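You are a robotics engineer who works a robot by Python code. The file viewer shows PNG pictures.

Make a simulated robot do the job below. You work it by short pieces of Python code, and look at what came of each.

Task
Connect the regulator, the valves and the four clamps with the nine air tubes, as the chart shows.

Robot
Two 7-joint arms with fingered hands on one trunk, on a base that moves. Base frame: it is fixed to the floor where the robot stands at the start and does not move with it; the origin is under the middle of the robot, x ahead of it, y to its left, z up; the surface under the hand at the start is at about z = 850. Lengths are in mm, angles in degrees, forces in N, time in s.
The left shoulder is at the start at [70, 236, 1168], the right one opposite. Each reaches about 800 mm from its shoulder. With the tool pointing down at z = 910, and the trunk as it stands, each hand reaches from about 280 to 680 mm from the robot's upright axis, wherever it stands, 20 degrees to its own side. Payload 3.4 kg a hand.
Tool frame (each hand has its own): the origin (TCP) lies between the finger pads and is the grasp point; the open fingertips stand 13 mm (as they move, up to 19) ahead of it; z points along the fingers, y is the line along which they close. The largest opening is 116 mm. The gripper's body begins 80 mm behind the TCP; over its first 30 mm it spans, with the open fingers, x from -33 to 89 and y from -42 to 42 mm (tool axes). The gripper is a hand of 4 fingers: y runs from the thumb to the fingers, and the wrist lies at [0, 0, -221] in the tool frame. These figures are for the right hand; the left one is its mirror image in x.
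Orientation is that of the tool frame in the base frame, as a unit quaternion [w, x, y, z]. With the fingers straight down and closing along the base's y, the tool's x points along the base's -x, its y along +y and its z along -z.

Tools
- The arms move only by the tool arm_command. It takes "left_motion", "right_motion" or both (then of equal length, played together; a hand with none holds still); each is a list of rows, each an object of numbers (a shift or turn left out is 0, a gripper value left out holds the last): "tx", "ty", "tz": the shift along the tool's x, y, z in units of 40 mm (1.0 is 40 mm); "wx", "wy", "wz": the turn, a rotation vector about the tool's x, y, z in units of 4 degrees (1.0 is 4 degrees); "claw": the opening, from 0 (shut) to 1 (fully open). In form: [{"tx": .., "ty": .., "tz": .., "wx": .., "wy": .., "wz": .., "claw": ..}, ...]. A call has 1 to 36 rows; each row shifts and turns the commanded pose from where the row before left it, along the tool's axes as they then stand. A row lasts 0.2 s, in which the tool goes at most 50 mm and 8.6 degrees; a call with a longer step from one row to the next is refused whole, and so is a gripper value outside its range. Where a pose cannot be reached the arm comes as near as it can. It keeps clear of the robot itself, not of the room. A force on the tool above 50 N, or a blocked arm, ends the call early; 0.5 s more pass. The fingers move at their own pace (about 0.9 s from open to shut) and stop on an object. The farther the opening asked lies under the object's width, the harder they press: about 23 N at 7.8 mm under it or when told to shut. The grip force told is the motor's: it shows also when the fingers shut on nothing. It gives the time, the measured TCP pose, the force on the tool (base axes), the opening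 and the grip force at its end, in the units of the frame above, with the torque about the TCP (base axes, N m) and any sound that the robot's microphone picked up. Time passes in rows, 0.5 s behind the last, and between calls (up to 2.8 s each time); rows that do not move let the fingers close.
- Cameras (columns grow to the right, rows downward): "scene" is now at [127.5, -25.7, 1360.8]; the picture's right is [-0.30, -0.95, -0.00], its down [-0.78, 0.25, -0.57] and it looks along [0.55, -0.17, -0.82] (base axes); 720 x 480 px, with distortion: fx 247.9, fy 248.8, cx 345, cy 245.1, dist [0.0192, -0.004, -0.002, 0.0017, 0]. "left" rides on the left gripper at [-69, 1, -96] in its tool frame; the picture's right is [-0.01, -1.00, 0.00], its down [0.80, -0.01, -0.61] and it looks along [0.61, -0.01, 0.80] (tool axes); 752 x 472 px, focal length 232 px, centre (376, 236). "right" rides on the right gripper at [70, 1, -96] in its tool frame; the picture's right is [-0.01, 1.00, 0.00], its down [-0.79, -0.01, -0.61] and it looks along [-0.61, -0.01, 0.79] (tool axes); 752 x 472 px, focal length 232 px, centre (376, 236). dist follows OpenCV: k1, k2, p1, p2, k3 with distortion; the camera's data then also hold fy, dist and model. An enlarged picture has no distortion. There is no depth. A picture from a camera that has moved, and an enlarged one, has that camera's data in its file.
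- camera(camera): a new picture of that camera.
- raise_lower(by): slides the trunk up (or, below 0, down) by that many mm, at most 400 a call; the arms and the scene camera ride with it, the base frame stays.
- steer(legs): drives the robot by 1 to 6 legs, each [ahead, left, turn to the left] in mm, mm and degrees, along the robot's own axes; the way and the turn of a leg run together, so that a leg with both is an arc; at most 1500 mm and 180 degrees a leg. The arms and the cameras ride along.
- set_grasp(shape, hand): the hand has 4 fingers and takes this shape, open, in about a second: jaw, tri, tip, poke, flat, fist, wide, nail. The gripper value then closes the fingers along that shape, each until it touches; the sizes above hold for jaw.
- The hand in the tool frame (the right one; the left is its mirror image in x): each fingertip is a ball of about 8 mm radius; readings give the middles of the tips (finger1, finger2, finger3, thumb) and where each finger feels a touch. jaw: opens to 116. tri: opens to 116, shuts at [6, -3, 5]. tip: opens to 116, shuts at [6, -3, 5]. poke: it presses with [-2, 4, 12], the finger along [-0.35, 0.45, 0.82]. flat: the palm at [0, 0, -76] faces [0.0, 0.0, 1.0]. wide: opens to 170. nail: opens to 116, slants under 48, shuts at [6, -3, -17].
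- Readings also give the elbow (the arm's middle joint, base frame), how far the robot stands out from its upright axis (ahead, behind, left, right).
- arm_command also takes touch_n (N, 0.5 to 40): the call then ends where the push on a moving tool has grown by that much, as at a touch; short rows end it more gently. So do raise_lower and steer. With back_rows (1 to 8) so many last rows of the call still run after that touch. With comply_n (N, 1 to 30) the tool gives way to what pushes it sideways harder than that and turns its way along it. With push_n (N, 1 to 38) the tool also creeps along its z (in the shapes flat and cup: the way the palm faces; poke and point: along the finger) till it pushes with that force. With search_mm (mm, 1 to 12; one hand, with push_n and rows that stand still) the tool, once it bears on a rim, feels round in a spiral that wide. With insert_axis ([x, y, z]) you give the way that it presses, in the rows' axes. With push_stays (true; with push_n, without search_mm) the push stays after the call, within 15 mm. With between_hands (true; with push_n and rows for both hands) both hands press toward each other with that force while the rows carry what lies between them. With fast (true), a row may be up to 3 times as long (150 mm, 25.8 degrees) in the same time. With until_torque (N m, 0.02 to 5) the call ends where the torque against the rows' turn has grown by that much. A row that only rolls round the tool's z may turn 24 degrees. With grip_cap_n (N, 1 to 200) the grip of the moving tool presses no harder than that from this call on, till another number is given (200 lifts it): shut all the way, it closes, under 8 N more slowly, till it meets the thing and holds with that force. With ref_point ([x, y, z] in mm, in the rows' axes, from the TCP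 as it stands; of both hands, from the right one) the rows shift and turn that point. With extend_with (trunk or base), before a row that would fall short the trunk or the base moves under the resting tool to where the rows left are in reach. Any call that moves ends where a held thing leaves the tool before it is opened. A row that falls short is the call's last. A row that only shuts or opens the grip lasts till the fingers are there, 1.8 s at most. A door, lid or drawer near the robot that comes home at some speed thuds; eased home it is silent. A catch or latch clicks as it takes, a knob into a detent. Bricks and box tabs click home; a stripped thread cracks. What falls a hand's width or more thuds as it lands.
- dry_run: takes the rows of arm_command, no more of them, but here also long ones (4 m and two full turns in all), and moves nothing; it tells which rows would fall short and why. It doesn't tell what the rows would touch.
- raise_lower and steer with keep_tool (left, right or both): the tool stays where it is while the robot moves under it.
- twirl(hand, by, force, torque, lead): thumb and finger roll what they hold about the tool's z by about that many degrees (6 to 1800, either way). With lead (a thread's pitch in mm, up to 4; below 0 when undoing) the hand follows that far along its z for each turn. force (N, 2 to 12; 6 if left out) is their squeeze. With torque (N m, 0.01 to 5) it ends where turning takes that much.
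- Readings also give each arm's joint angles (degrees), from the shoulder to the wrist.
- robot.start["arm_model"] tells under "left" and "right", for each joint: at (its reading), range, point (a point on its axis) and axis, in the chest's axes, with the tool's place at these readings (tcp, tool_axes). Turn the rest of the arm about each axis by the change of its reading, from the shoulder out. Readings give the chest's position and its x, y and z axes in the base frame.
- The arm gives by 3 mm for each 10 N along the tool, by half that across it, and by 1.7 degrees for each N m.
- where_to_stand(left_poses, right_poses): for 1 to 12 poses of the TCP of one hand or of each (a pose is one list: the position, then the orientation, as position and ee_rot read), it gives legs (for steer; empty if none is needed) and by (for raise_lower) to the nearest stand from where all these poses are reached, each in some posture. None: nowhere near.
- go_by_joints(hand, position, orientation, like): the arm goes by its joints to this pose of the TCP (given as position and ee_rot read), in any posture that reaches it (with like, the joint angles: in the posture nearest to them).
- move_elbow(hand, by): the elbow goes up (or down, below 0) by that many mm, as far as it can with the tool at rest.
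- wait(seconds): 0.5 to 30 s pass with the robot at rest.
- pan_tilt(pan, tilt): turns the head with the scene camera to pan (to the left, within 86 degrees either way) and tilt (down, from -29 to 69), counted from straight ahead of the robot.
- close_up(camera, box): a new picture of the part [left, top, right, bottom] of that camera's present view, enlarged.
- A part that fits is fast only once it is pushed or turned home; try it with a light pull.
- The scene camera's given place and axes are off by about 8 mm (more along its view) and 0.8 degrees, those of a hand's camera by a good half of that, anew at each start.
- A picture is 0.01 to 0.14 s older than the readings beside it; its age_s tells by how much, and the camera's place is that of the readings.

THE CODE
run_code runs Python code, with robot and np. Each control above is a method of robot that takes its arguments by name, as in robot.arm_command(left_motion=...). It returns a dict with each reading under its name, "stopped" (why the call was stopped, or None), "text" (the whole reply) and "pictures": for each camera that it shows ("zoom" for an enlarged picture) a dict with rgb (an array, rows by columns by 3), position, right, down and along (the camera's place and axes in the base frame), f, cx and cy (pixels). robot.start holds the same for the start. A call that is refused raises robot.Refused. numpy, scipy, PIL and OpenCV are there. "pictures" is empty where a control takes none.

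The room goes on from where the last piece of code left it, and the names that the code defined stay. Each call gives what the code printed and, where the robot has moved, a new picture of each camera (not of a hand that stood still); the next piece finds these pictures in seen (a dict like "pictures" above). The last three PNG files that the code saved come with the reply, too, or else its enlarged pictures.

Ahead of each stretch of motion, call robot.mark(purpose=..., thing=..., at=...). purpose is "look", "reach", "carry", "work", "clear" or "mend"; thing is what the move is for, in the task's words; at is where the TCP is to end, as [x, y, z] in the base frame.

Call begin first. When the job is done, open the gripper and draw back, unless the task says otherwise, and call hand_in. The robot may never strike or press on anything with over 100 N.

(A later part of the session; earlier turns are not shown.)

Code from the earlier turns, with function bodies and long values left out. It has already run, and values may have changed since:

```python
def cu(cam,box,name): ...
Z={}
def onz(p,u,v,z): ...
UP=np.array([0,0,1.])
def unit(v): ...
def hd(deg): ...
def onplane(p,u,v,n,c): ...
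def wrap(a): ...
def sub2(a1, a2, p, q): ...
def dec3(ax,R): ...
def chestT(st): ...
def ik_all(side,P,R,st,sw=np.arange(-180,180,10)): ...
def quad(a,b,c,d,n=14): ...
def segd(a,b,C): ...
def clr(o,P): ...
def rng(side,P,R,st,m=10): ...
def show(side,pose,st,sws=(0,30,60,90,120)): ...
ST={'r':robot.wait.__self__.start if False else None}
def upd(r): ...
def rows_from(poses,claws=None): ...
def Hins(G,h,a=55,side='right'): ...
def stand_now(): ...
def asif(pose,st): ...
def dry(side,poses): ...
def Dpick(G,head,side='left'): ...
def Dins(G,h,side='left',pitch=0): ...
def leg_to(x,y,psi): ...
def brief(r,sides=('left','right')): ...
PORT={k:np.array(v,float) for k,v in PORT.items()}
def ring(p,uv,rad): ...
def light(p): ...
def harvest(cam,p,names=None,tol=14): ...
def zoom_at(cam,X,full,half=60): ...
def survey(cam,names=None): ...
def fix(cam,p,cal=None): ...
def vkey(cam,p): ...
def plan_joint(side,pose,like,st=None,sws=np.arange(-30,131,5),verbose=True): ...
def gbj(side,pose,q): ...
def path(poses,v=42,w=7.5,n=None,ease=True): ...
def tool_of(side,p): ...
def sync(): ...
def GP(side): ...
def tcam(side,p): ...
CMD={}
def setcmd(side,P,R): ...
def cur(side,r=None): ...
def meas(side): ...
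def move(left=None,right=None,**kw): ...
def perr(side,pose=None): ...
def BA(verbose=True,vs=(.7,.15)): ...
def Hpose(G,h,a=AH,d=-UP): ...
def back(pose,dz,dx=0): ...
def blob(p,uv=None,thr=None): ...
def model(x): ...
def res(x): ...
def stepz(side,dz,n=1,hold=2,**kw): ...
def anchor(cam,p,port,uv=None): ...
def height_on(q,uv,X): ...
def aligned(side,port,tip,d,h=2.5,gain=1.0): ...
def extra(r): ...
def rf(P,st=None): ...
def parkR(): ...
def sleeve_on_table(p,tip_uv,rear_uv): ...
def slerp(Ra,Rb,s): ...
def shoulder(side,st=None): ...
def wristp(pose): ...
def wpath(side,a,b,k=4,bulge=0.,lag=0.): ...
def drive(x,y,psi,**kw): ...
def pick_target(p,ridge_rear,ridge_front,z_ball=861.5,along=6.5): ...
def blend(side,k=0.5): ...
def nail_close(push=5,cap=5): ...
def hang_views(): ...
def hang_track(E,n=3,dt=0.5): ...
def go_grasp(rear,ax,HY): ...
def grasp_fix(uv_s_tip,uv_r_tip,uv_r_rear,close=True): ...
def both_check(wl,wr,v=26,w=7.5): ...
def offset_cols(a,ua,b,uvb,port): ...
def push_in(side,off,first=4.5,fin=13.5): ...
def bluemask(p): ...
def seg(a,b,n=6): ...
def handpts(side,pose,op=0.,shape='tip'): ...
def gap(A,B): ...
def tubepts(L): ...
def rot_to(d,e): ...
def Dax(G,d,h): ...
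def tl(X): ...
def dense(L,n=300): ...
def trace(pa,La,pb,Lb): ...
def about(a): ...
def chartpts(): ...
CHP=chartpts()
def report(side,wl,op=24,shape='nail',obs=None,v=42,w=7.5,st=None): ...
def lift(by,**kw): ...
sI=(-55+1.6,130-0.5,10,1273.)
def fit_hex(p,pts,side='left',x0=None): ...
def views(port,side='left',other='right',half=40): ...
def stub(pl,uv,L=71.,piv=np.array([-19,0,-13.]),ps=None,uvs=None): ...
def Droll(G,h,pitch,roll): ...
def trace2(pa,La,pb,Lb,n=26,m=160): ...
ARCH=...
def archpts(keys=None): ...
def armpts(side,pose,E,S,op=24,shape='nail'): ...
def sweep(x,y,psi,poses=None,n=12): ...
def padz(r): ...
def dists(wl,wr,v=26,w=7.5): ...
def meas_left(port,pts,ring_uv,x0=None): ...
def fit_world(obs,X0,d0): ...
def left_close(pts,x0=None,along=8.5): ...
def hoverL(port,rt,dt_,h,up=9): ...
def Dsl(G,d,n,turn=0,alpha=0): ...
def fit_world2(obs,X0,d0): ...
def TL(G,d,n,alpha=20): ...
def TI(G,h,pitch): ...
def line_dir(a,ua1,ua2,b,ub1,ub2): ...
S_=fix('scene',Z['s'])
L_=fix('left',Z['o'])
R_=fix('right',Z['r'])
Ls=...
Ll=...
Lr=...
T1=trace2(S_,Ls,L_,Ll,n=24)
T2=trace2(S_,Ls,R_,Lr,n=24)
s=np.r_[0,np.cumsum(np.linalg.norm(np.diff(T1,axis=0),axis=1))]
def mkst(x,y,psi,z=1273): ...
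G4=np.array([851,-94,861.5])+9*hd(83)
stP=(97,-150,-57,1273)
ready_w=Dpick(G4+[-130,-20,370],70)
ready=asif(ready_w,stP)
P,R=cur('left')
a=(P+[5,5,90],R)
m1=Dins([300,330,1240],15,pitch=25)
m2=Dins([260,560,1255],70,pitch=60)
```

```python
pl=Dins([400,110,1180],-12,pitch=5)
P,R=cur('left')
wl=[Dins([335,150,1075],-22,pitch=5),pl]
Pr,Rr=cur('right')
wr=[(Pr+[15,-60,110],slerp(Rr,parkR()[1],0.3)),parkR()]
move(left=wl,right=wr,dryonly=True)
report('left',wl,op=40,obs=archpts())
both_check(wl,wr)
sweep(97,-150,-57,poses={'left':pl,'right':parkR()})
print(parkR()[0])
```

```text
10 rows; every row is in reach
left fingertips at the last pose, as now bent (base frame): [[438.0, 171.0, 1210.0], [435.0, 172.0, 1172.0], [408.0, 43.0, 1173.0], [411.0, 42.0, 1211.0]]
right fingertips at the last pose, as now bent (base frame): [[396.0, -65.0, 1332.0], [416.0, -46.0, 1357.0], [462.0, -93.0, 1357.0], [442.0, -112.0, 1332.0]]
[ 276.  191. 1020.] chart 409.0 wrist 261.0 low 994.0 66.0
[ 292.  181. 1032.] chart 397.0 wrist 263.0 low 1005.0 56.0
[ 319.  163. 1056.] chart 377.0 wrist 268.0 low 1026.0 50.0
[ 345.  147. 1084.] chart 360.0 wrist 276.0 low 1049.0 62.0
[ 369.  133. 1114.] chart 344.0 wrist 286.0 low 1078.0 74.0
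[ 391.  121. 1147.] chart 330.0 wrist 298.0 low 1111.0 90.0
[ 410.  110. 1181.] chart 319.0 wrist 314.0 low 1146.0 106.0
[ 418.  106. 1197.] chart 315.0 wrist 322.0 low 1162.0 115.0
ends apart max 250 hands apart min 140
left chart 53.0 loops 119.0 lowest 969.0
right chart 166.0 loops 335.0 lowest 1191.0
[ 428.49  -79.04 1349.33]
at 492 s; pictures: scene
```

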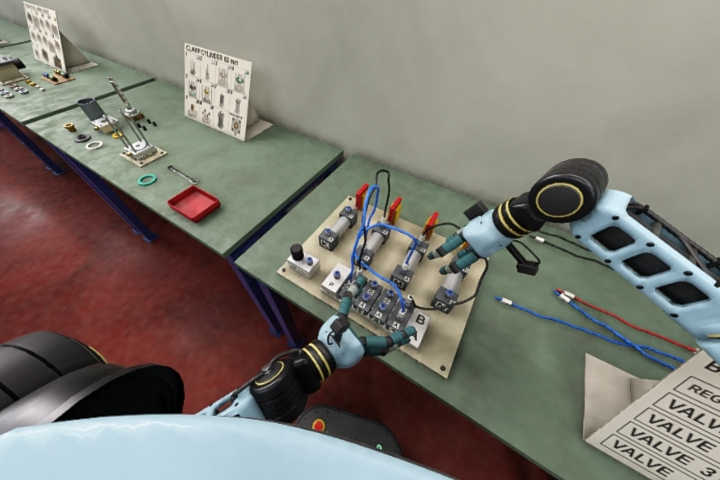

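```python
robot.mark(purpose="reach",thing="black tube for valve 2 port B",at=[float(x) for x in Dpick(G4,83)[0].round()])
r=move(left=wl,right=wr,lclaw=30,rclaw=34);brief(r)
sweep(97,-150,-57)
```

```text
t 495.1 stopped: None | base [-53.0, 127.9, 9.4] chest z 1272.3
  left [419.3, 110.1, 1190.6] F [0.4, -0.3, 0.7] w 29.7 gf 0.1 q [ 12.  -6. -55. 125. -38. -62. 121.] E [  54.  337. 1013.]
  right [426.4, -82.0, 1348.2] F [-0.1, -0.8, -0.2] w 33.0 gf 0.0 q [ 83.  77. -32. 113. 106. -94. -82.] E [ 176. -337. 1288.]
  > left joints allow a turn about the tool's z of: [360.0, 0.0]
  > right joints allow a turn about the tool's z of: [250.0, -90.0]
left chart 34.0 loops 19.0 lowest 955.0
right chart 206.0 loops 335.0 lowest 1214.0
at 495 s; pictures: scene, right, left
```

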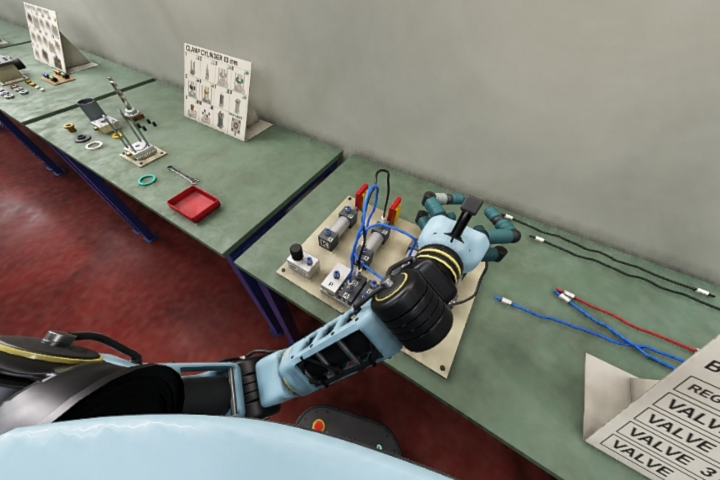

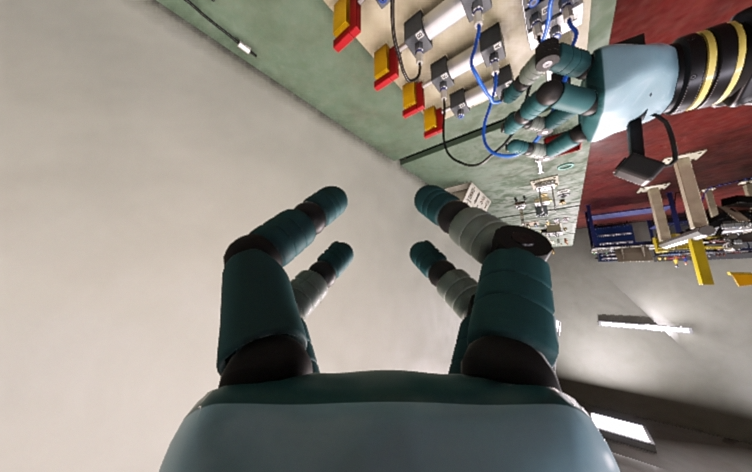

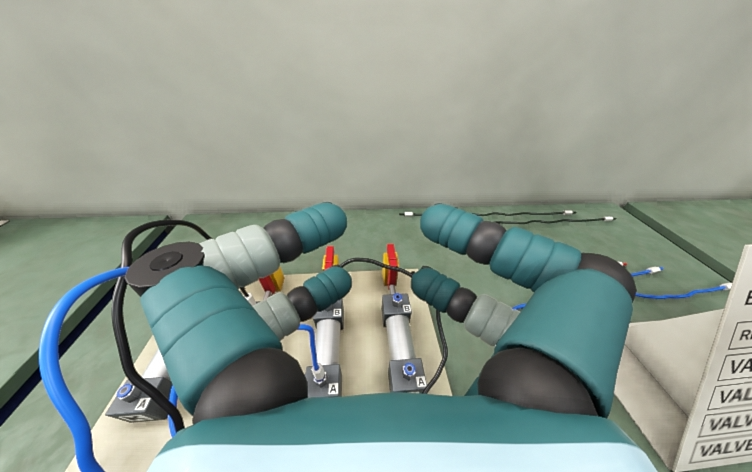

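```python
r=drive(97,-148,-56);brief(r)
pre=Dpick(G4+[0,0,135],83)
a=Dins([610,-300,1150],-45,pitch=20)
half=(0.5*(a[0]+pre[0])+[25,-10,10],slerp(a[1],pre[1],0.5))
wl=[a,half,pre]
move(left=wl,dryonly=True);report('left',wl,op=30,obs=archpts())
```

```text
t 498.8 stopped: None | base [101.2, -145.7, -56.6] chest z 1272.2
  left [268.5, -583.5, 1191.6] F [-0.1, 0.0, -0.3] w 29.7 gf 0.1 q [ 12.  -6. -55. 125. -38. -62. 121.] E [ 330. -159. 1011.]
  right [95.1, -667.8, 1346.9] F [-0.3, 0.5, 0.4] w 33.0 gf 0.0 q [ 83.  77. -32. 113. 106. -94. -82.] E [-236. -543. 1288.]
24 rows; left hand would fall short: row 4, 5, 6, 7, 8, 9, 10, 11, 12, 13, 14 (row 4: joint 4 at its end (1 is at the shoulder); short by 12.0 mm and 1.0 degrees; another posture of the arm reaches the last pose; with extend_with the robot looks for a place from which the rows are in reach)
left fingertips at the last pose, as now bent (base frame): [[869.0, -127.0, 992.0], [874.0, -89.0, 992.0], [828.0, -83.0, 993.0], [824.0, -121.0, 992.0]]
[ 268. -584. 1192.] chart 75.0 wrist 320.0 low 1155.0 447.0
[ 286. -570. 1192.] chart 65.0 wrist 304.0 low 1158.0 433.0
[ 318. -546. 1191.] chart 51.0 wrist 277.0 low 1162.0 408.0
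[ 350. -521. 1190.] chart 46.0 wrist 251.0 low 1164.0 385.0
[ 382. -497. 1189.] chart 46.0 wrist 227.0 low 1163.0 362.0
[ 414. -473. 1187.] chart 46.0 wrist 205.0 low 1162.0 340.0
[ 446. -449. 1185.] chart 45.0 wrist 187.0 low 1160.0 319.0
[ 478. -425. 1182.] chart 44.0 wrist 173.0 low 1158.0 300.0
[ 510. -401. 1179.] chart 51.0 wrist 164.0 low 1155.0 283.0
[ 543. -377. 1175.] chart 65.0 wrist 161.0 low 1152.0 267.0
[ 575. -353. 1170.] chart 79.0 wrist 164.0 low 1148.0 254.0
[ 607. -330. 1165.] chart 97.0 wrist 172.0 low 1144.0 243.0
[ 637. -308. 1160.] chart 125.0 wrist 187.0 low 1139.0 237.0
[ 663. -291. 1150.] chart 159.0 wrist 215.0 low 1131.0 238.0
[ 688. -276. 1137.] chart 182.0 wrist 248.0 low 1120.0 241.0
[ 711. -260. 1122.] chart 205.0 wrist 283.0 low 1106.0 248.0
[ 733. -245. 1105.] chart 229.0 wrist 317.0 low 1092.0 259.0
[ 753. -229. 1089.] chart 254.0 wrist 350.0 low 1078.0 271.0
[ 771. -211. 1073.] chart 278.0 wrist 382.0 low 1065.0 284.0
[ 789. -193. 1057.] chart 299.0 wrist 412.0 low 1052.0 286.0
[ 805. -174. 1041.] chart 320.0 wrist 440.0 low 1038.0 283.0
[ 819. -154. 1024.] chart 342.0 wrist 467.0 low 1024.0 282.0
[ 833. -134. 1006.] chart 364.0 wrist 492.0 low 1010.0 284.0
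[ 845. -113.  988.] chart 387.0 wrist 514.0 low 994.0 285.0
[ 850. -104.  979.] chart 397.0 wrist 524.0 low 987.0 286.0
at 499 s; pictures: scene, right, left
```

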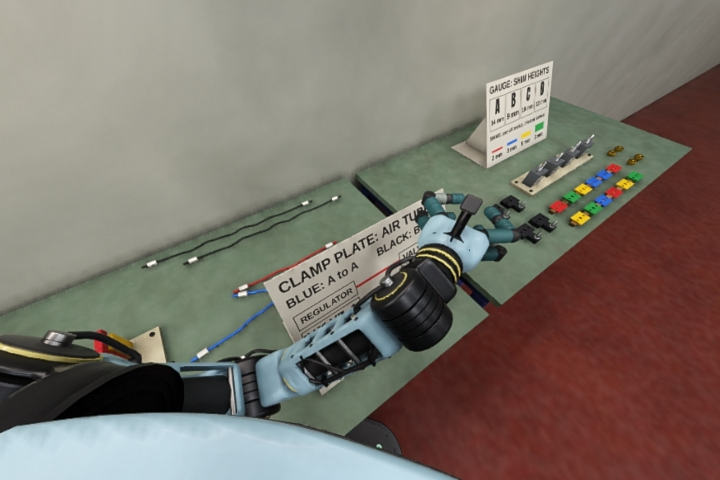

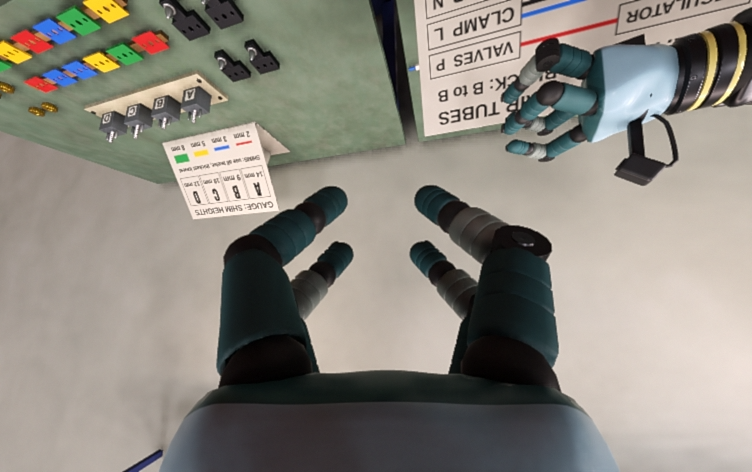

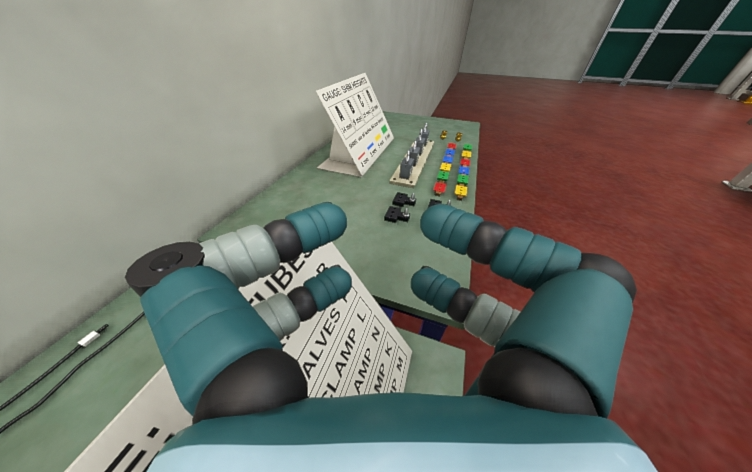

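```python
def fromW(W,R): return (np.array(W,float)+221.5*R[:,2],R)
def armrep(side,wl,op=30,shape='nail',sws=(-10,10,30,50),v=42,w=7.5,obs=None):
    st=stand_now();S=shoulder(side)
    for p in path([cur(side)]+wl,v,w):
        sol=ik_all(side,*p,st,np.array(sws));g=[];ga=[]
        seen_=set()
        for o in sol:
            if o[0] in seen_: continue
            seen_.add(o[0]);A=armpts(side,p,o[2],S,op,shape);g.append((int(o[0]),int(gap(A,CHP)),int(gap(A,archpts()))))
        print(p[0].round(),'W',np.linalg.norm(wristp(p)-S).round(),g)
R0=cur('left')[1];S=shoulder('left');print(S,wristp(cur('left')))
Ra=Dins([0,0,0],-60,pitch=20)[1];Rb=Dins([0,0,0],-35,pitch=50)[1]
a=fromW([350,-410,1330],Ra);b=fromW([600,-330,1330],Rb);c=fromW([780,-170,1270],slerp(Rb,pre[1],0.65))
wl=[a,b,c,pre]
move(left=wl,dryonly=True);armrep('left',wl)
```

```text
[ 331.72  -73.18 1272.2 ] [ 222.63 -367.61 1210.34]
24 rows; every row is in reach
left fingertips at the last pose, as now bent (base frame): [[870.0, -127.0, 992.0], [874.0, -89.0, 992.0], [829.0, -83.0, 993.0], [824.0, -121.0, 992.0]]
[ 268. -584. 1192.] W 320.0 [(-10, 74, 172), (10, 27, 149), (30, -13, 163), (50, -34, 191)]
[ 288. -585. 1202.] W 317.0 [(-10, 71, 183), (10, 21, 158), (30, -18, 167), (50, -29, 193)]
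[ 325. -588. 1220.] W 314.0 [(-10, 60, 202), (10, 5, 176), (30, -28, 176), (50, -14, 196)]
[ 363. -589. 1236.] W 317.0 [(10, -13, 191), (30, -37, 186), (50, 3, 200)]
[ 403. -590. 1248.] W 325.0 [(10, -29, 204), (30, -45, 195), (50, 23, 204)]
[ 443. -590. 1254.] W 338.0 [(10, -43, 212), (30, -25, 200), (50, 41, 207)]
[ 484. -587. 1252.] W 351.0 [(10, -52, 214), (30, -4, 201), (50, 59, 207)]
[ 523. -574. 1246.] W 356.0 [(-10, -6, 236), (10, -45, 211), (30, 13, 197), (50, 74, 202)]
[ 559. -556. 1236.] W 358.0 [(-10, -22, 233), (10, -30, 205), (30, 31, 189), (50, 90, 195)]
[ 591. -534. 1225.] W 359.0 [(-10, -37, 228), (10, -13, 197), (30, 49, 177), (50, 106, 184)]
[ 622. -510. 1212.] W 360.0 [(-10, -53, 221), (10, 3, 187), (30, 65, 165), (50, 122, 173)]
[ 651. -484. 1198.] W 362.0 [(-10, -49, 213), (10, 21, 175), (30, 80, 153), (50, 133, 162)]
[ 678. -457. 1184.] W 365.0 [(-10, -34, 205), (10, 37, 164), (30, 95, 141), (50, 144, 150)]
[ 704. -428. 1169.] W 371.0 [(-10, -18, 198), (10, 50, 154), (30, 108, 129), (50, 153, 138)]
[ 725. -400. 1154.] W 379.0 [(-10, 0, 188), (10, 64, 143), (30, 122, 116), (50, 164, 125)]
[ 743. -372. 1140.] W 386.0 [(-10, 19, 176), (10, 81, 127), (30, 134, 101), (50, 172, 112)]
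[ 759. -342. 1124.] W 397.0 [(10, 96, 114), (30, 145, 88), (50, 179, 101)]
[ 774. -311. 1108.] W 409.0 [(10, 109, 103), (30, 154, 78), (50, 185, 94)]
[ 787. -279. 1091.] W 424.0 [(30, 162, 71), (50, 189, 88)]
[ 800. -247. 1074.] W 441.0 [(30, 167, 67), (50, 191, 85)]
[ 812. -215. 1055.] W 459.0 [(30, 170, 66), (50, 192, 84)]
[ 824. -183. 1035.] W 478.0 [(30, 172, 67), (50, 192, 84)]
[ 835. -151. 1013.] W 497.0 [(30, 173, 70), (50, 192, 85)]
[ 845. -118.  990.] W 516.0 [(-10, 125, 118), (10, 151, 86), (30, 174, 74), (50, 191, 87)]
[ 850. -104.  979.] W 524.0 [(-10, 129, 118), (10, 153, 88), (30, 175, 77), (50, 191, 89)]
at 499 s; pictures: scene
```

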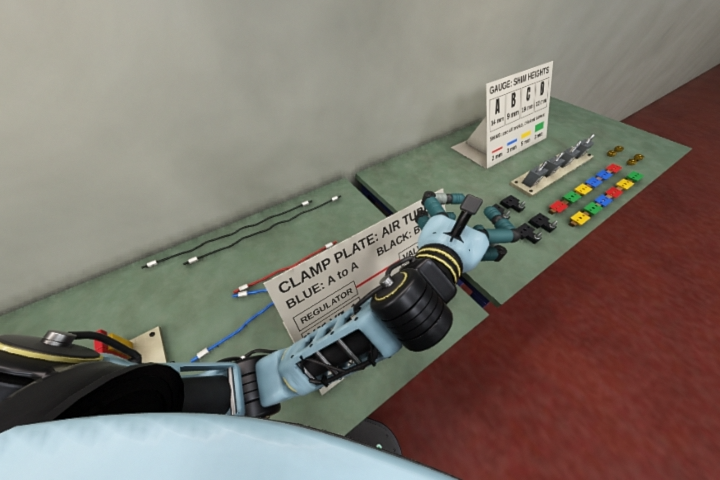

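```python
def elbows(side,W,sws,st=None):
    S=shoulder(side,st);L1=np.linalg.norm(np.array(ST['r'][side+'_elbow'])-shoulder(side));L2=np.linalg.norm(np.array(ST['r'][side+'_elbow'])-wristp(meas(side)))
    v=W-S;L=np.linalg.norm(v);u=v/L;x=(L1**2-L2**2+L**2)/(2*L);h=np.sqrt(max(L1**2-x*x,0));dn=unit(-UP+u*u[2]);out=np.cross(u,dn)*(1 if side=='left' else -1)
    return [S+x*u+h*(np.cos(np.radians(s))*dn+np.sin(np.radians(s))*out) for s in sws]
print([e.round() for e in elbows('left',wristp(cur('left')),(0,10,20))],ST['r']['left_elbow'])
def mingap(side,wl,sws=(-5,10,25,45),skip=2,op=30,shape='nail'):
    S=shoulder(side);g=[];ws=[]
    for p in path([cur(side)]+wl,42,7.5):
        W=wristp(p);ws.append(np.linalg.norm(W-S));g.append([gap(armpts(side,p,E,S,op,shape),CHP) for E in elbows(side,W,sws)])
    return np.array(g),np.array(ws)
for za,zb,ya in ((1420,1450,-350),(1450,1480,-340),(1480,1500,-320)):
    Ra=Dins([0,0,0],-72,pitch=10)[1];Rb=Dins([0,0,0],-45,pitch=35)[1];Rc=Dins([0,0,0],-10,pitch=65)[1]
    a=fromW([235,ya-20,za],Ra);b=fromW([470,ya+20,zb],Rb);c=fromW([700,-190,1360],Rc)
    wl=[a,b,c,pre];g,ws=mingap('left',wl);print(za,zb,len(g),g.min(0).round(),g.argmin(0),ws.min().round());print(g[:12].round().T)
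```

```text
[array([ 303., -150., 1009.]), array([ 343., -165., 1013.]), array([ 380., -181., 1024.])] [329.5, -159.1, 1010.7]
1420 1450 36 [-28. -27. -38. -40.] [13 10  3  1] 316.0
[[ 70.  63.  55.  59.  76.  93.  94.  80.  61.  39.  15.  -8.]
 [ 28.  21.   3.   6.  24.  42.  43.  28.   8. -12. -27. -25.]
 [ -4. -10. -32. -38. -19.  -1.   0.  -9. -15.  -9.   5.  22.]
 [-29. -40. -31. -38. -24.   4.  20.  32.  45.  56.  70.  87.]]
1450 1480 37 [ -1.   0. -38. -39.] [13 11  3  1] 315.0
[[ 70.  63.  55.  59.  76.  96. 111. 108.  92.  70.  45.  23.]
 [ 28.  21.   3.   5.  24.  45.  61.  57.  40.  21.   5.   0.]
 [ -4. -10. -31. -38. -19.   2.  19.  20.  13.  11.  18.  31.]
 [-29. -39. -32. -38. -26.   1.  31.  43.  54.  63.  73.  87.]]
1480 1500 37 [ 22.   3. -38. -39.] [13  2  3  1] 313.0
[[ 70.  63.  55.  60.  78.  99. 119. 128. 120. 101.  76.  51.]
 [ 28.  21.   3.   6.  26.  48.  70.  83.  72.  54.  36.  26.]
 [ -4. -10. -31. -38. -18.   5.  28.  46.  43.  37.  38.  46.]
 [-29. -39. -32. -38. -26.   1.  33.  57.  67.  76.  83.  94.]]
at 499 s; pictures: none, as the robot has not moved
```

```python
def mingap2(side,wl,dz,sws=(-5,10,25,45),op=30,shape='nail'):
    st=list(stand_now());st[3]+=dz;S=shoulder(side,st);g=[];ws=[];P,R=cur(side)
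    for p in path([(P+[0,0,dz],R)]+wl,42,7.5):
        W=wristp(p);ws.append(np.linalg.norm(W-S));g.append([gap(armpts(side,p,E,S,op,shape),CHP) for E in elbows(side,W,sws,st)])
    return np.array(g),np.array(ws)
dz=140
Ra=Dins([0,0,0],-58,pitch=22)[1];Rb=Dins([0,0,0],-30,pitch=52)[1]
a=fromW([400,-360,1400],Ra);b=fromW([620,-290,1410],Rb);c=fromW([780,-165,1375],slerp(Rb,pre[1],0.62))
wl=[a,b,c,(pre[0]+[0,0,dz],pre[1])]
g,ws=mingap2('left',wl,dz);print(len(g),g.min(0).round(),g.argmin(0),ws.min().round());print(g[:14].round().T)
move(left=[(p[0]-[0,0,dz],p[1]) for p in wl],dryonly=True)
```

```text
26 [36. 50. 37. 60.] [11  7  0  0] 292.0
[[121. 117. 110. 102.  93.  83.  72.  59.  48.  41.  37.  36.  39.  44.]
 [ 71.  69.  65.  62.  59.  56.  53.  50.  51.  57.  64.  73.  83.  92.]
 [ 37.  39.  44.  50.  57.  65.  74.  81.  92. 104. 116. 128. 140. 151.]
 [ 60.  66.  79.  94. 109. 122. 135. 149. 162. 175. 188. 200. 212. 223.]]
25 rows; every row is in reach
left fingertips at the last pose, as now bent (base frame): [[869.0, -126.0, 992.0], [874.0, -89.0, 992.0], [828.0, -83.0, 993.0], [824.0, -121.0, 992.0]]
at 499 s; pictures: scene
```

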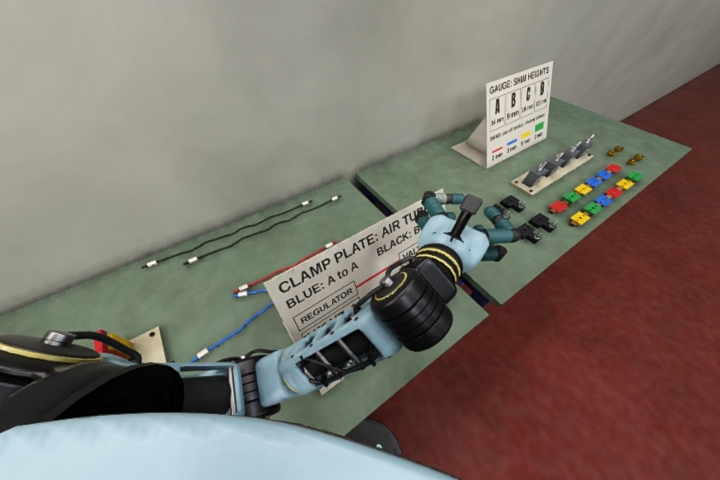

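```python
r=lift(140)
r=move(left=wl);brief(r,['left'])
print('elbow gap',gap(armpts('left',(cur('left')[0]-[0,0,140],cur('left')[1]),np.array(r['left_elbow'])-[0,0,140],shoulder('left')-[0,0,140]),archpts()))
r=lift(-140);brief(r,['left']);perr('left')
Z['p']=cu('left',[339,155,419,205],'a.png')
```

```text
t 506.6 stopped: None | base [100.8, -145.8, -56.6] chest z 1412.8
  left [833.5, -106.5, 1125.0] F [-45.4, -8.8, 4.3] w 27.7 gf 0.1 q [  16.   51.   26.   69.   34. -105.   12.] E [ 553.   -7. 1263.]
  > left_touch: [[-18.0, 69.0, -48.0], [19.6, 68.3, -46.7], -, -]
  > left joints allow a turn about the tool's z of: [190.0, -190.0]
elbow gap 58.56770292898122
t 507.4 stopped: the force on the tool passed its limit at 51 N (the readings are from after the stop); the commanded pose is now the measured one | base [101.7, -145.5, -56.6] chest z 1412.8
  left [834.4, -103.9, 1118.0] F [-29.4, -4.4, -1.1] w 29.9 gf 0.0 q [  10.   49.   29.   76.   33. -104.   13.] E [ 544.   -0. 1250.]
  > left_touch: [[-18.6, 70.7, -50.0], [19.2, 68.7, -48.1], -, -]
  > stops so far: 1, the hardest at 51 N
  > stopped: the force on the tool passed its limit at 51 N (the readings are from after the stop); the commanded pose is now the measured one
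  > the right hand was carried 10.0 mm aside
  err left [0. 0. 0.] [ 0.6 -3.4 -1.7]
at 507 s; hardest force stop 51 N; pictures: scene, right, left, a.png
```

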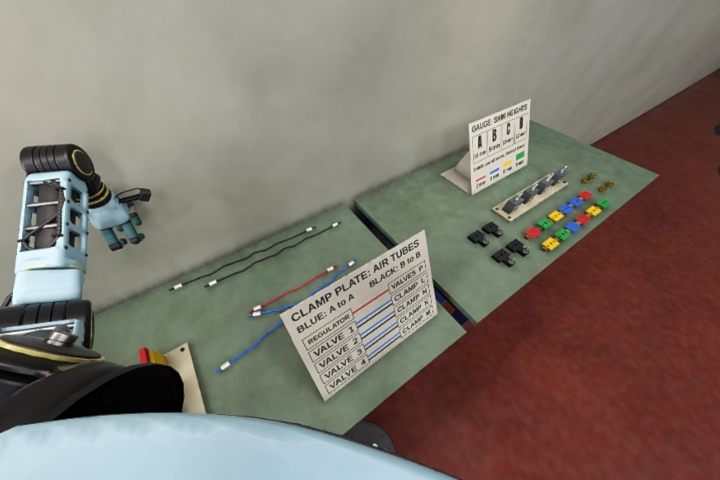

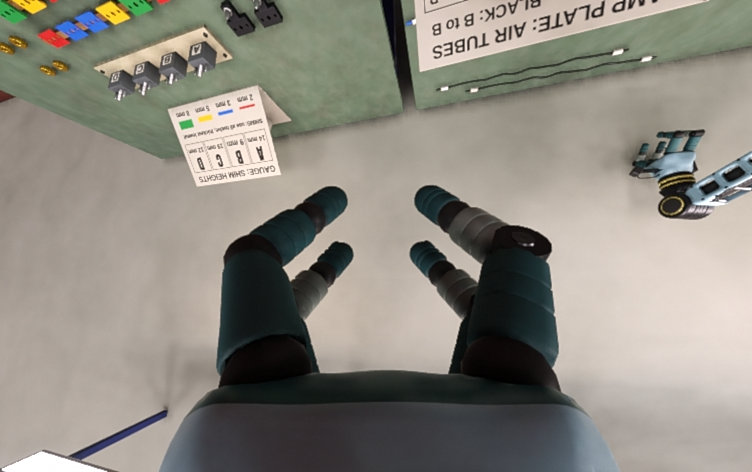

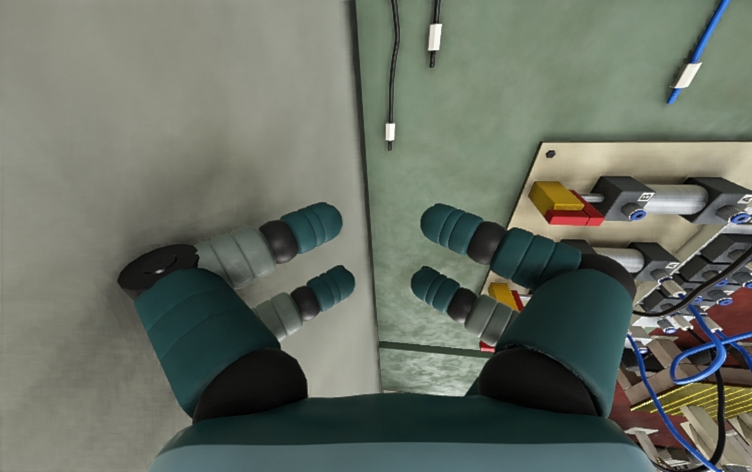

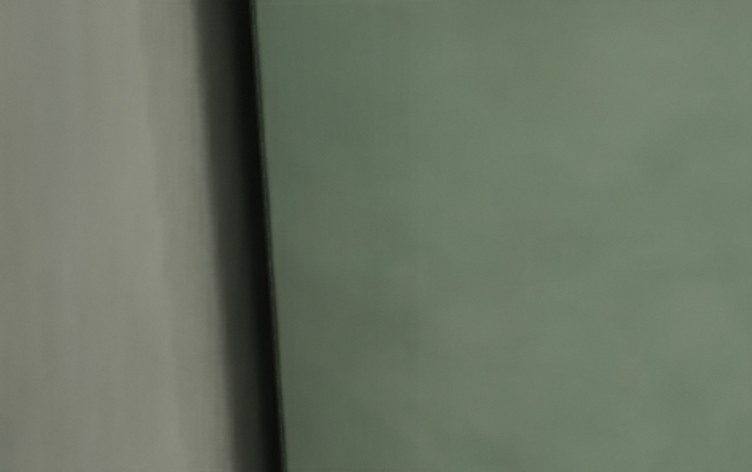

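```python
nW=np.array([0.992,-0.129,0]);WALL=909.5
P,R=cur('left');tgt=(pre[0]+[0,0,140],pre[1]);tgt=(tgt[0]+nW*(818-nW@tgt[0]),tgt[1])
robot.mark(purpose="mend",thing="left hand, off the wall",at=[float(x) for x in tgt[0].round()])
r=move(left=[tgt],v=14,hold=1,check=False);brief(r,['left']);perr('left')
fs=robot.camera(camera='scene')['pictures']['scene']
Z['p']=cu('left',[360,110,420,165],'a.png')
```

```text
t 508.9 stopped: None | base [101.2, -145.7, -56.6] chest z 1412.4
  left [823.3, -100.4, 1115.2] F [0.4, -0.1, -0.8] w 29.3 gf 0.0 q [  11.   49.   30.   75.   35. -111.   15.] E [ 545.   -2. 1253.]
  > left joints allow a turn about the tool's z of: [200.0, -160.0]
  > stops so far: 1, the hardest at 51 N
  err left [11.6 -1.4 -4. ] [ 0.2 -0.  -0.7]
at 509 s; pictures: scene, right, left, a.png
```

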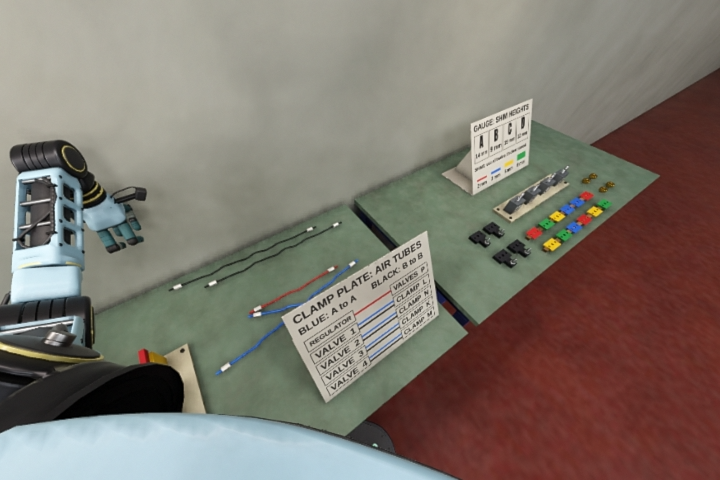

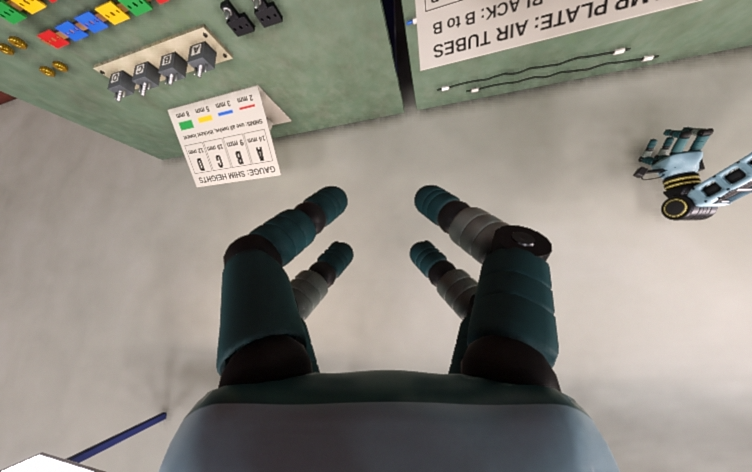

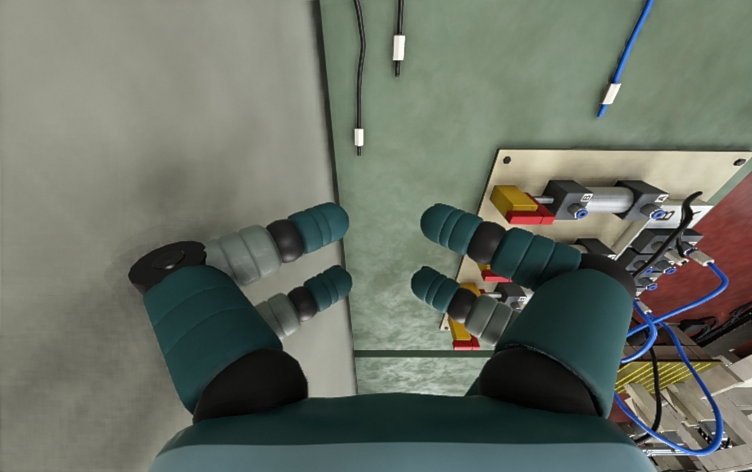

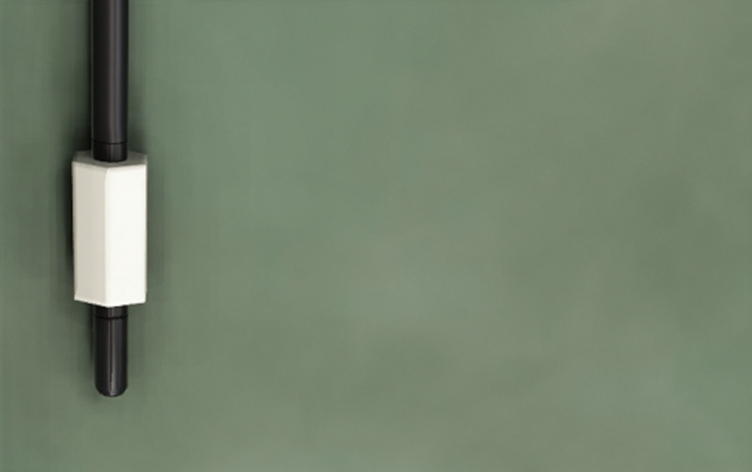

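```python
CMD['left']=meas('left');CMD['right']=meas('right')
fl=robot.camera(camera='left')['pictures']['left'];t=tcam('left',fl)
for nm,uv in (('op30',(128,275)),('op90',(156,258)),('op115',(170,258))): print(nm,onplane(t,*uv,np.array([1.,0,0]),-19).round(1))
p=fix('left',Z['p'])
rr=onz(p,109,167,863);ff=onz(p,110,306,863);d=unit(ff-rr);print(rr,ff,np.linalg.norm(ff-rr),np.degrees(np.arctan2(d[1],d[0])))
G4=0.5*(rr+ff)-2*d;G4[2]=861.5;print(G4,'to wall',WALL-nW@G4)
F=fix('left',fl)
print('table edge',[round(nW@onz(F,*uv,850),1) for uv in ((323,20),(333,150),(355,350))])
print('k3',onz(F,399,35,860),onz(F,397,76,856))
print('k4 tube',[onz(F,*uv,853).round() for uv in ((360,120),(361,80),(362,40),(358,5))])
```

```text
op30 [-19.   76.9 -48. ]
op90 [-19.   74.2 -40.6]
op115 [-19.   69.7 -40.5]
[849.36 -92.79 863.  ] [852.83 -70.96 863.  ] 22.099115019474954 80.94598050710768
[850.78 -83.85 861.5 ] to wall 54.70842360247855
table edge [np.float64(892.2), np.float64(896.1), np.float64(891.7)]
k3 [ 787.21 -186.43  860.  ] [ 791.73 -147.67  856.  ]
k4 tube [array([ 847., -103.,  853.]), array([ 838., -149.,  853.]), array([ 830., -188.,  853.]), array([ 830., -217.,  853.])]
at 509 s; pictures: none, as the robot has not moved
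```

```python
Gr=G4-nW*(nW@G4-826.5);rk=Dpick(Gr,82.6);rk=(np.r_[rk[0][:2],882.],rk[1])
robot.mark(purpose="reach",thing="black tube's sleeve, to draw it away from the wall",at=[float(x) for x in rk[0].round()])
r=lift(-140);brief(r,['left'])
r=move(left=[rk],lclaw=82,v=30,hold=1);brief(r,['left']);perr('left');print(r['left_fingertips'],'TCP to wall',WALL-nW@meas('left')[0])
```

```text
t 511.3 stopped: None | base [101.3, -145.7, -56.6] chest z 1273.4
  left [822.1, -100.8, 978.0] F [-0.5, -0.3, 0.8] w 29.3 gf 0.1 q [  11.   49.   30.   75.   35. -111.   15.] E [ 545.   -2. 1112.]
  > stops so far: 1, the hardest at 51 N
t 513.5 stopped: None | base [101.2, -145.7, -56.6] chest z 1273.4
  left [817.5, -100.1, 883.1] F [-0.2, 0.6, 0.2] w 82.4 gf 0.1 q [  8.  43.  29.  68.  32. -98.  13.] E [ 527.   -7. 1086.]
  > left joints allow a turn about the tool's z of: [200.0, -200.0]
  > stops so far: 1, the hardest at 51 N
  err left [-2.8 -1.1  1.1] [-0.1 -0.2  0.1]
[[-18.6, 48.8, 4.2], [19.0, 48.8, 3.3], [19.1, -49.0, 5.0], [-19.3, -49.2, 5.1]] TCP to wall 85.62709999999993
at 514 s; pictures: scene, right, left
```

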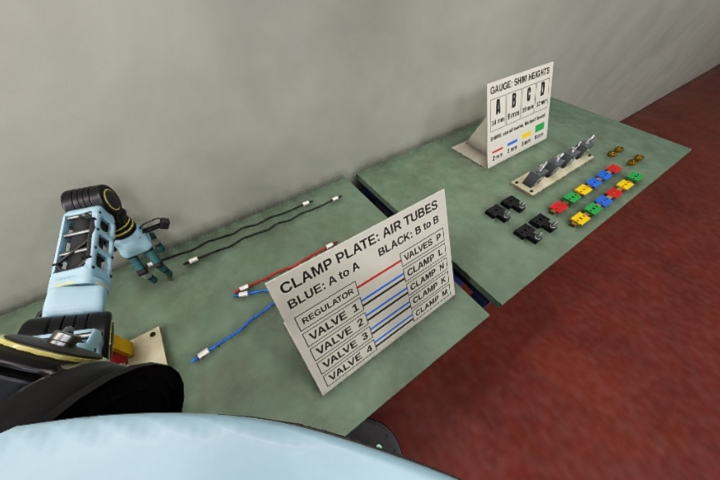

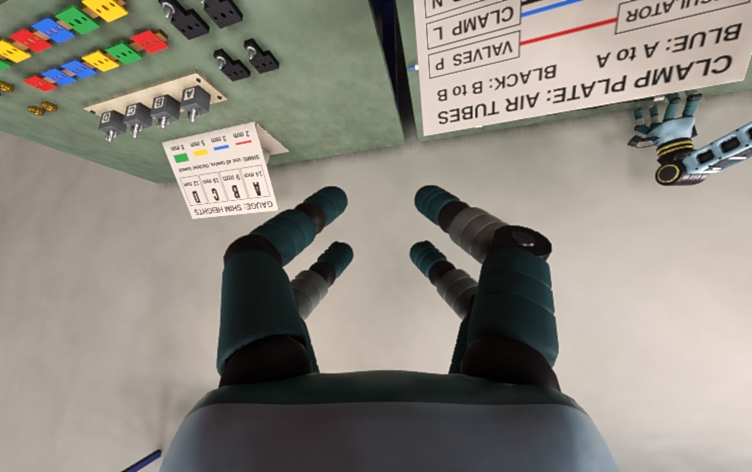

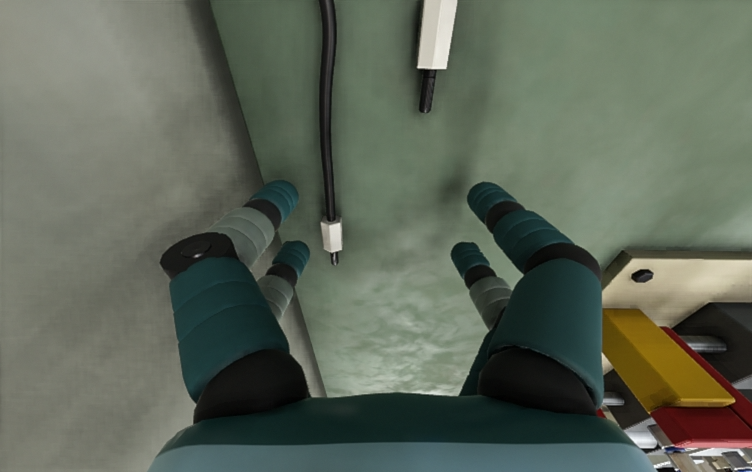

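```python
P,R=cur('left')
robot.mark(purpose="work",thing="black tube's sleeve, drawn away from the wall",at=[float(x) for x in (P-32*nW-[0,0,18]).round()])
r=move(left=[(P+2.5*nW-[0,0,8],R),(P+2.5*nW-[0,0,18],R)],v=5,touch_n=3,check=False);brief(r,['left'])
P,R=cur('left');up=1.2 if r['stopped'] else 0
r=move(left=[(P-34*nW+[0,0,up],R)],v=9,check=False,hold=1);brief(r,['left'])
Z['p']=cu('left',[270,170,430,310],'a.png')
```

```text
t 514.9 stopped: None | base [101.2, -145.7, -56.6] chest z 1273.4
  left [820.9, -100.7, 864.4] F [0.4, 0.5, -0.3] w 82.4 gf 0.0 q [  9.  43.  27.  64.  32. -94.  12.] E [ 526.  -11. 1087.]
  > left joints allow a turn about the tool's z of: [200.0, -200.0]
  > stops so far: 1, the hardest at 51 N
t 516.3 stopped: None | base [101.3, -145.7, -56.6] chest z 1273.4
  left [786.1, -96.7, 864.1] F [0.4, -0.4, 0.8] w 82.6 gf 0.1 q [ -0.  39.  32.  77.  32. -98.  15.] E [ 497.   10. 1070.]
  > left joints allow a turn about the tool's z of: [200.0, -210.0]
  > stops so far: 1, the hardest at 51 N
at 516 s; pictures: scene, left, a.png
```

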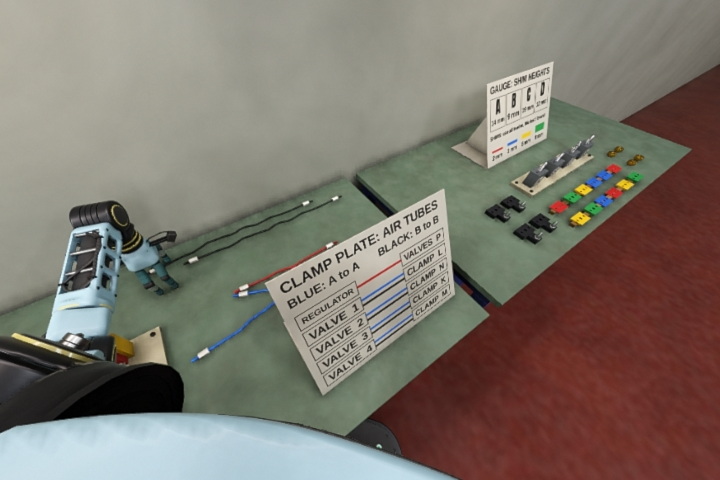

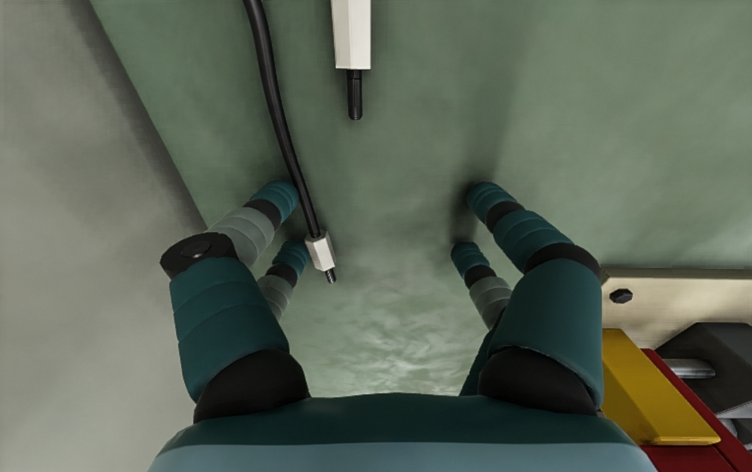

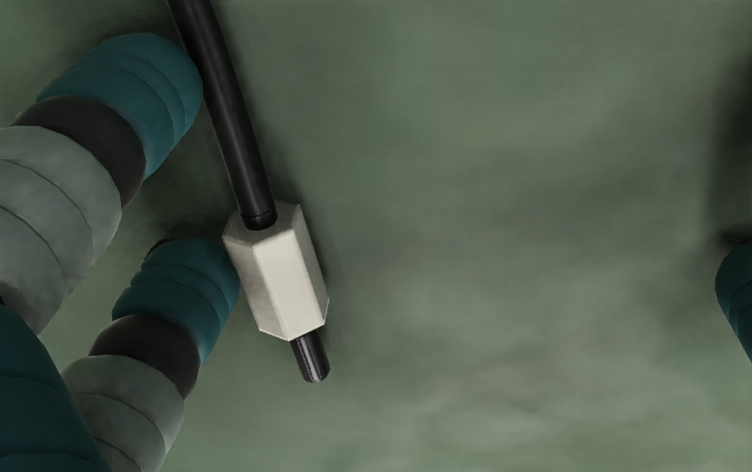

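```python
p=fix('left',Z['p'])
rr=onz(p,252,243,863);ff=onz(p,284,341,863);d=unit(ff-rr);print(rr,ff,np.linalg.norm(ff-rr),np.degrees(np.arctan2(d[1],d[0])))
tg=pick_target(Z['p'],(252,243),(284,341),along=9);print(tg[0],'TCP to wall',WALL-nW@tg[0])
K=[tg[0]+tg[1]@np.array([x,71,-47]) for x in (-27,27)];print([round(WALL-nW@k,1) for k in K])
rt,dt_=fit_hex(Z['p'],[(0,0,252,243),(22,0,284,341),(0,1,294,229),(22,1,324,325),(0,-1,222,236),(22,-1,260,330),(0,2,299,203),(37.7,None,316,368)],x0=[10,35,8,0,0,-5])
```

```text
[822.93 -91.19 863.  ] [823.46 -68.61 863.  ] 22.582814365219793 88.64630860763253
sleeve len 22.4 pinch in tool [16.95 36.29  1.05] yaw -5.9
[ 826.69 -101.84  844.15] TCP to wall 76.28231868493981
[np.float64(2.9), np.float64(8.4)]
rear [ 8.6 36.5  8.4] tip [45.9 31.4  8.5] tip fwd tilt 0.1 side tilt -7.9 rms 1.4
at 516 s; pictures: none, as the robot has not moved
```

```python
robot.mark(purpose="reach",thing="black tube for valve 2 port B",at=[float(x) for x in tg[0].round()])
P,R=cur('left');Gt=tg[0]+tg[1]@GP('left');tg=Dpick(Gt,86.5)
a=(np.r_[0.45*P[:2]+0.55*tg[0][:2],P[2]+2],slerp(R,tg[1],0.5));b=(np.r_[tg[0][:2],P[2]-2],tg[1])
r=move(left=[a],lclaw=60,v=11,check=False,touch_n=5);print(r['stopped'])
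if not r['stopped']:
    r=move(left=[b],lclaw=21,v=6,check=False,touch_n=5,hold=1);brief(r,['left']);perr('left');print(r['left_fingertips'],WALL-nW@meas('left')[0])
Z['p']=cu('left',[296,180,456,320],'a.png')
```

```text
None
t 519.3 stopped: None | base [101.2, -145.7, -56.6] chest z 1273.4
  left [823.7, -101.5, 863.1] F [-0.3, 0.3, -0.1] w 20.8 gf 0.0 q [ 11.  42.  27.  62.  30. -94.  15.] E [ 528.  -18. 1090.]
  > left joints allow a turn about the tool's z of: [200.0, -190.0]
  > stops so far: 1, the hardest at 51 N
  err left [-2.3  0.3  1.1] [ 0.1 -0.2  0.2]
[[-18.4, 18.2, -18.2], [18.5, 18.4, -18.0], [19.3, -17.7, -17.5], [-19.4, -19.3, -17.8]] 79.29610000000002
at 519 s; pictures: scene, left, a.png
```

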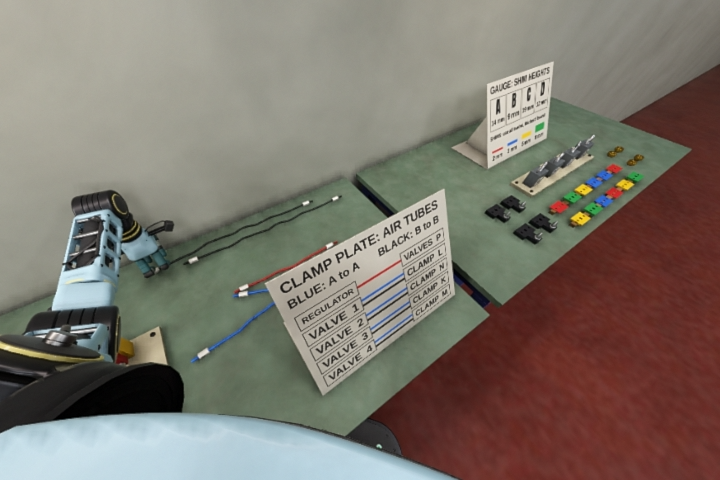

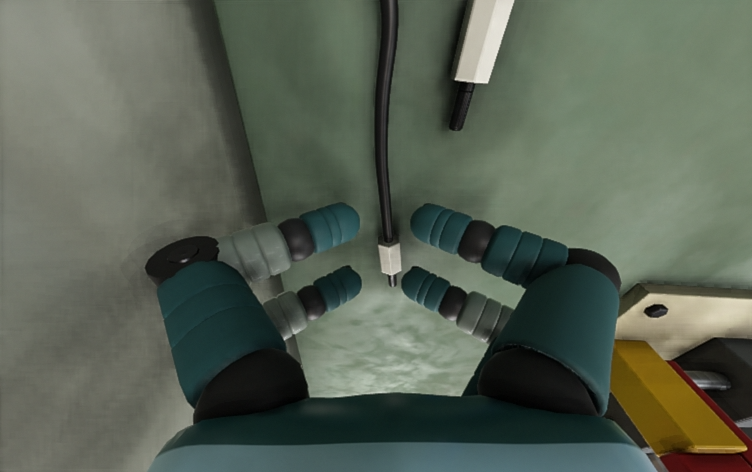

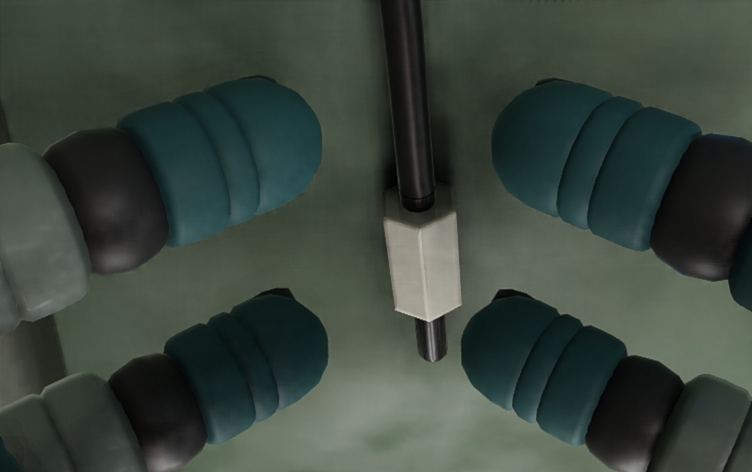

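```python
tg=pick_target(Z['p'],(419,228),(429,320),along=9);print(tg[0],WALL-nW@tg[0])
P,R=cur('left')
r=move(left=[(np.r_[tg[0][:2],P[2]-7],tg[1]),tg],v=9,check=False,touch_n=5,hold=1);brief(r,['left']);perr('left')
Z['p']=cu('left',[296,180,456,320],'a.png')
```

```text
sleeve len 21.5 pinch in tool [18.63 -4.54 -0.45] yaw -7.5
[ 823.97 -101.9   843.65] 78.98050502360627
t 520.6 stopped: None | base [101.3, -145.7, -56.6] chest z 1273.4
  left [822.1, -102.8, 845.6] F [0.5, -0.1, -0.3] w 20.9 gf 0.1 q [ 12.  41.  27.  60.  28. -92.  21.] E [ 525.  -25. 1085.]
  > left joints allow a turn about the tool's z of: [210.0, -180.0]
  > stops so far: 1, the hardest at 51 N
  err left [-1.9 -0.9  1.9] [ 0.2 -0.1 -0. ]
at 521 s; pictures: scene, left, a.png
```

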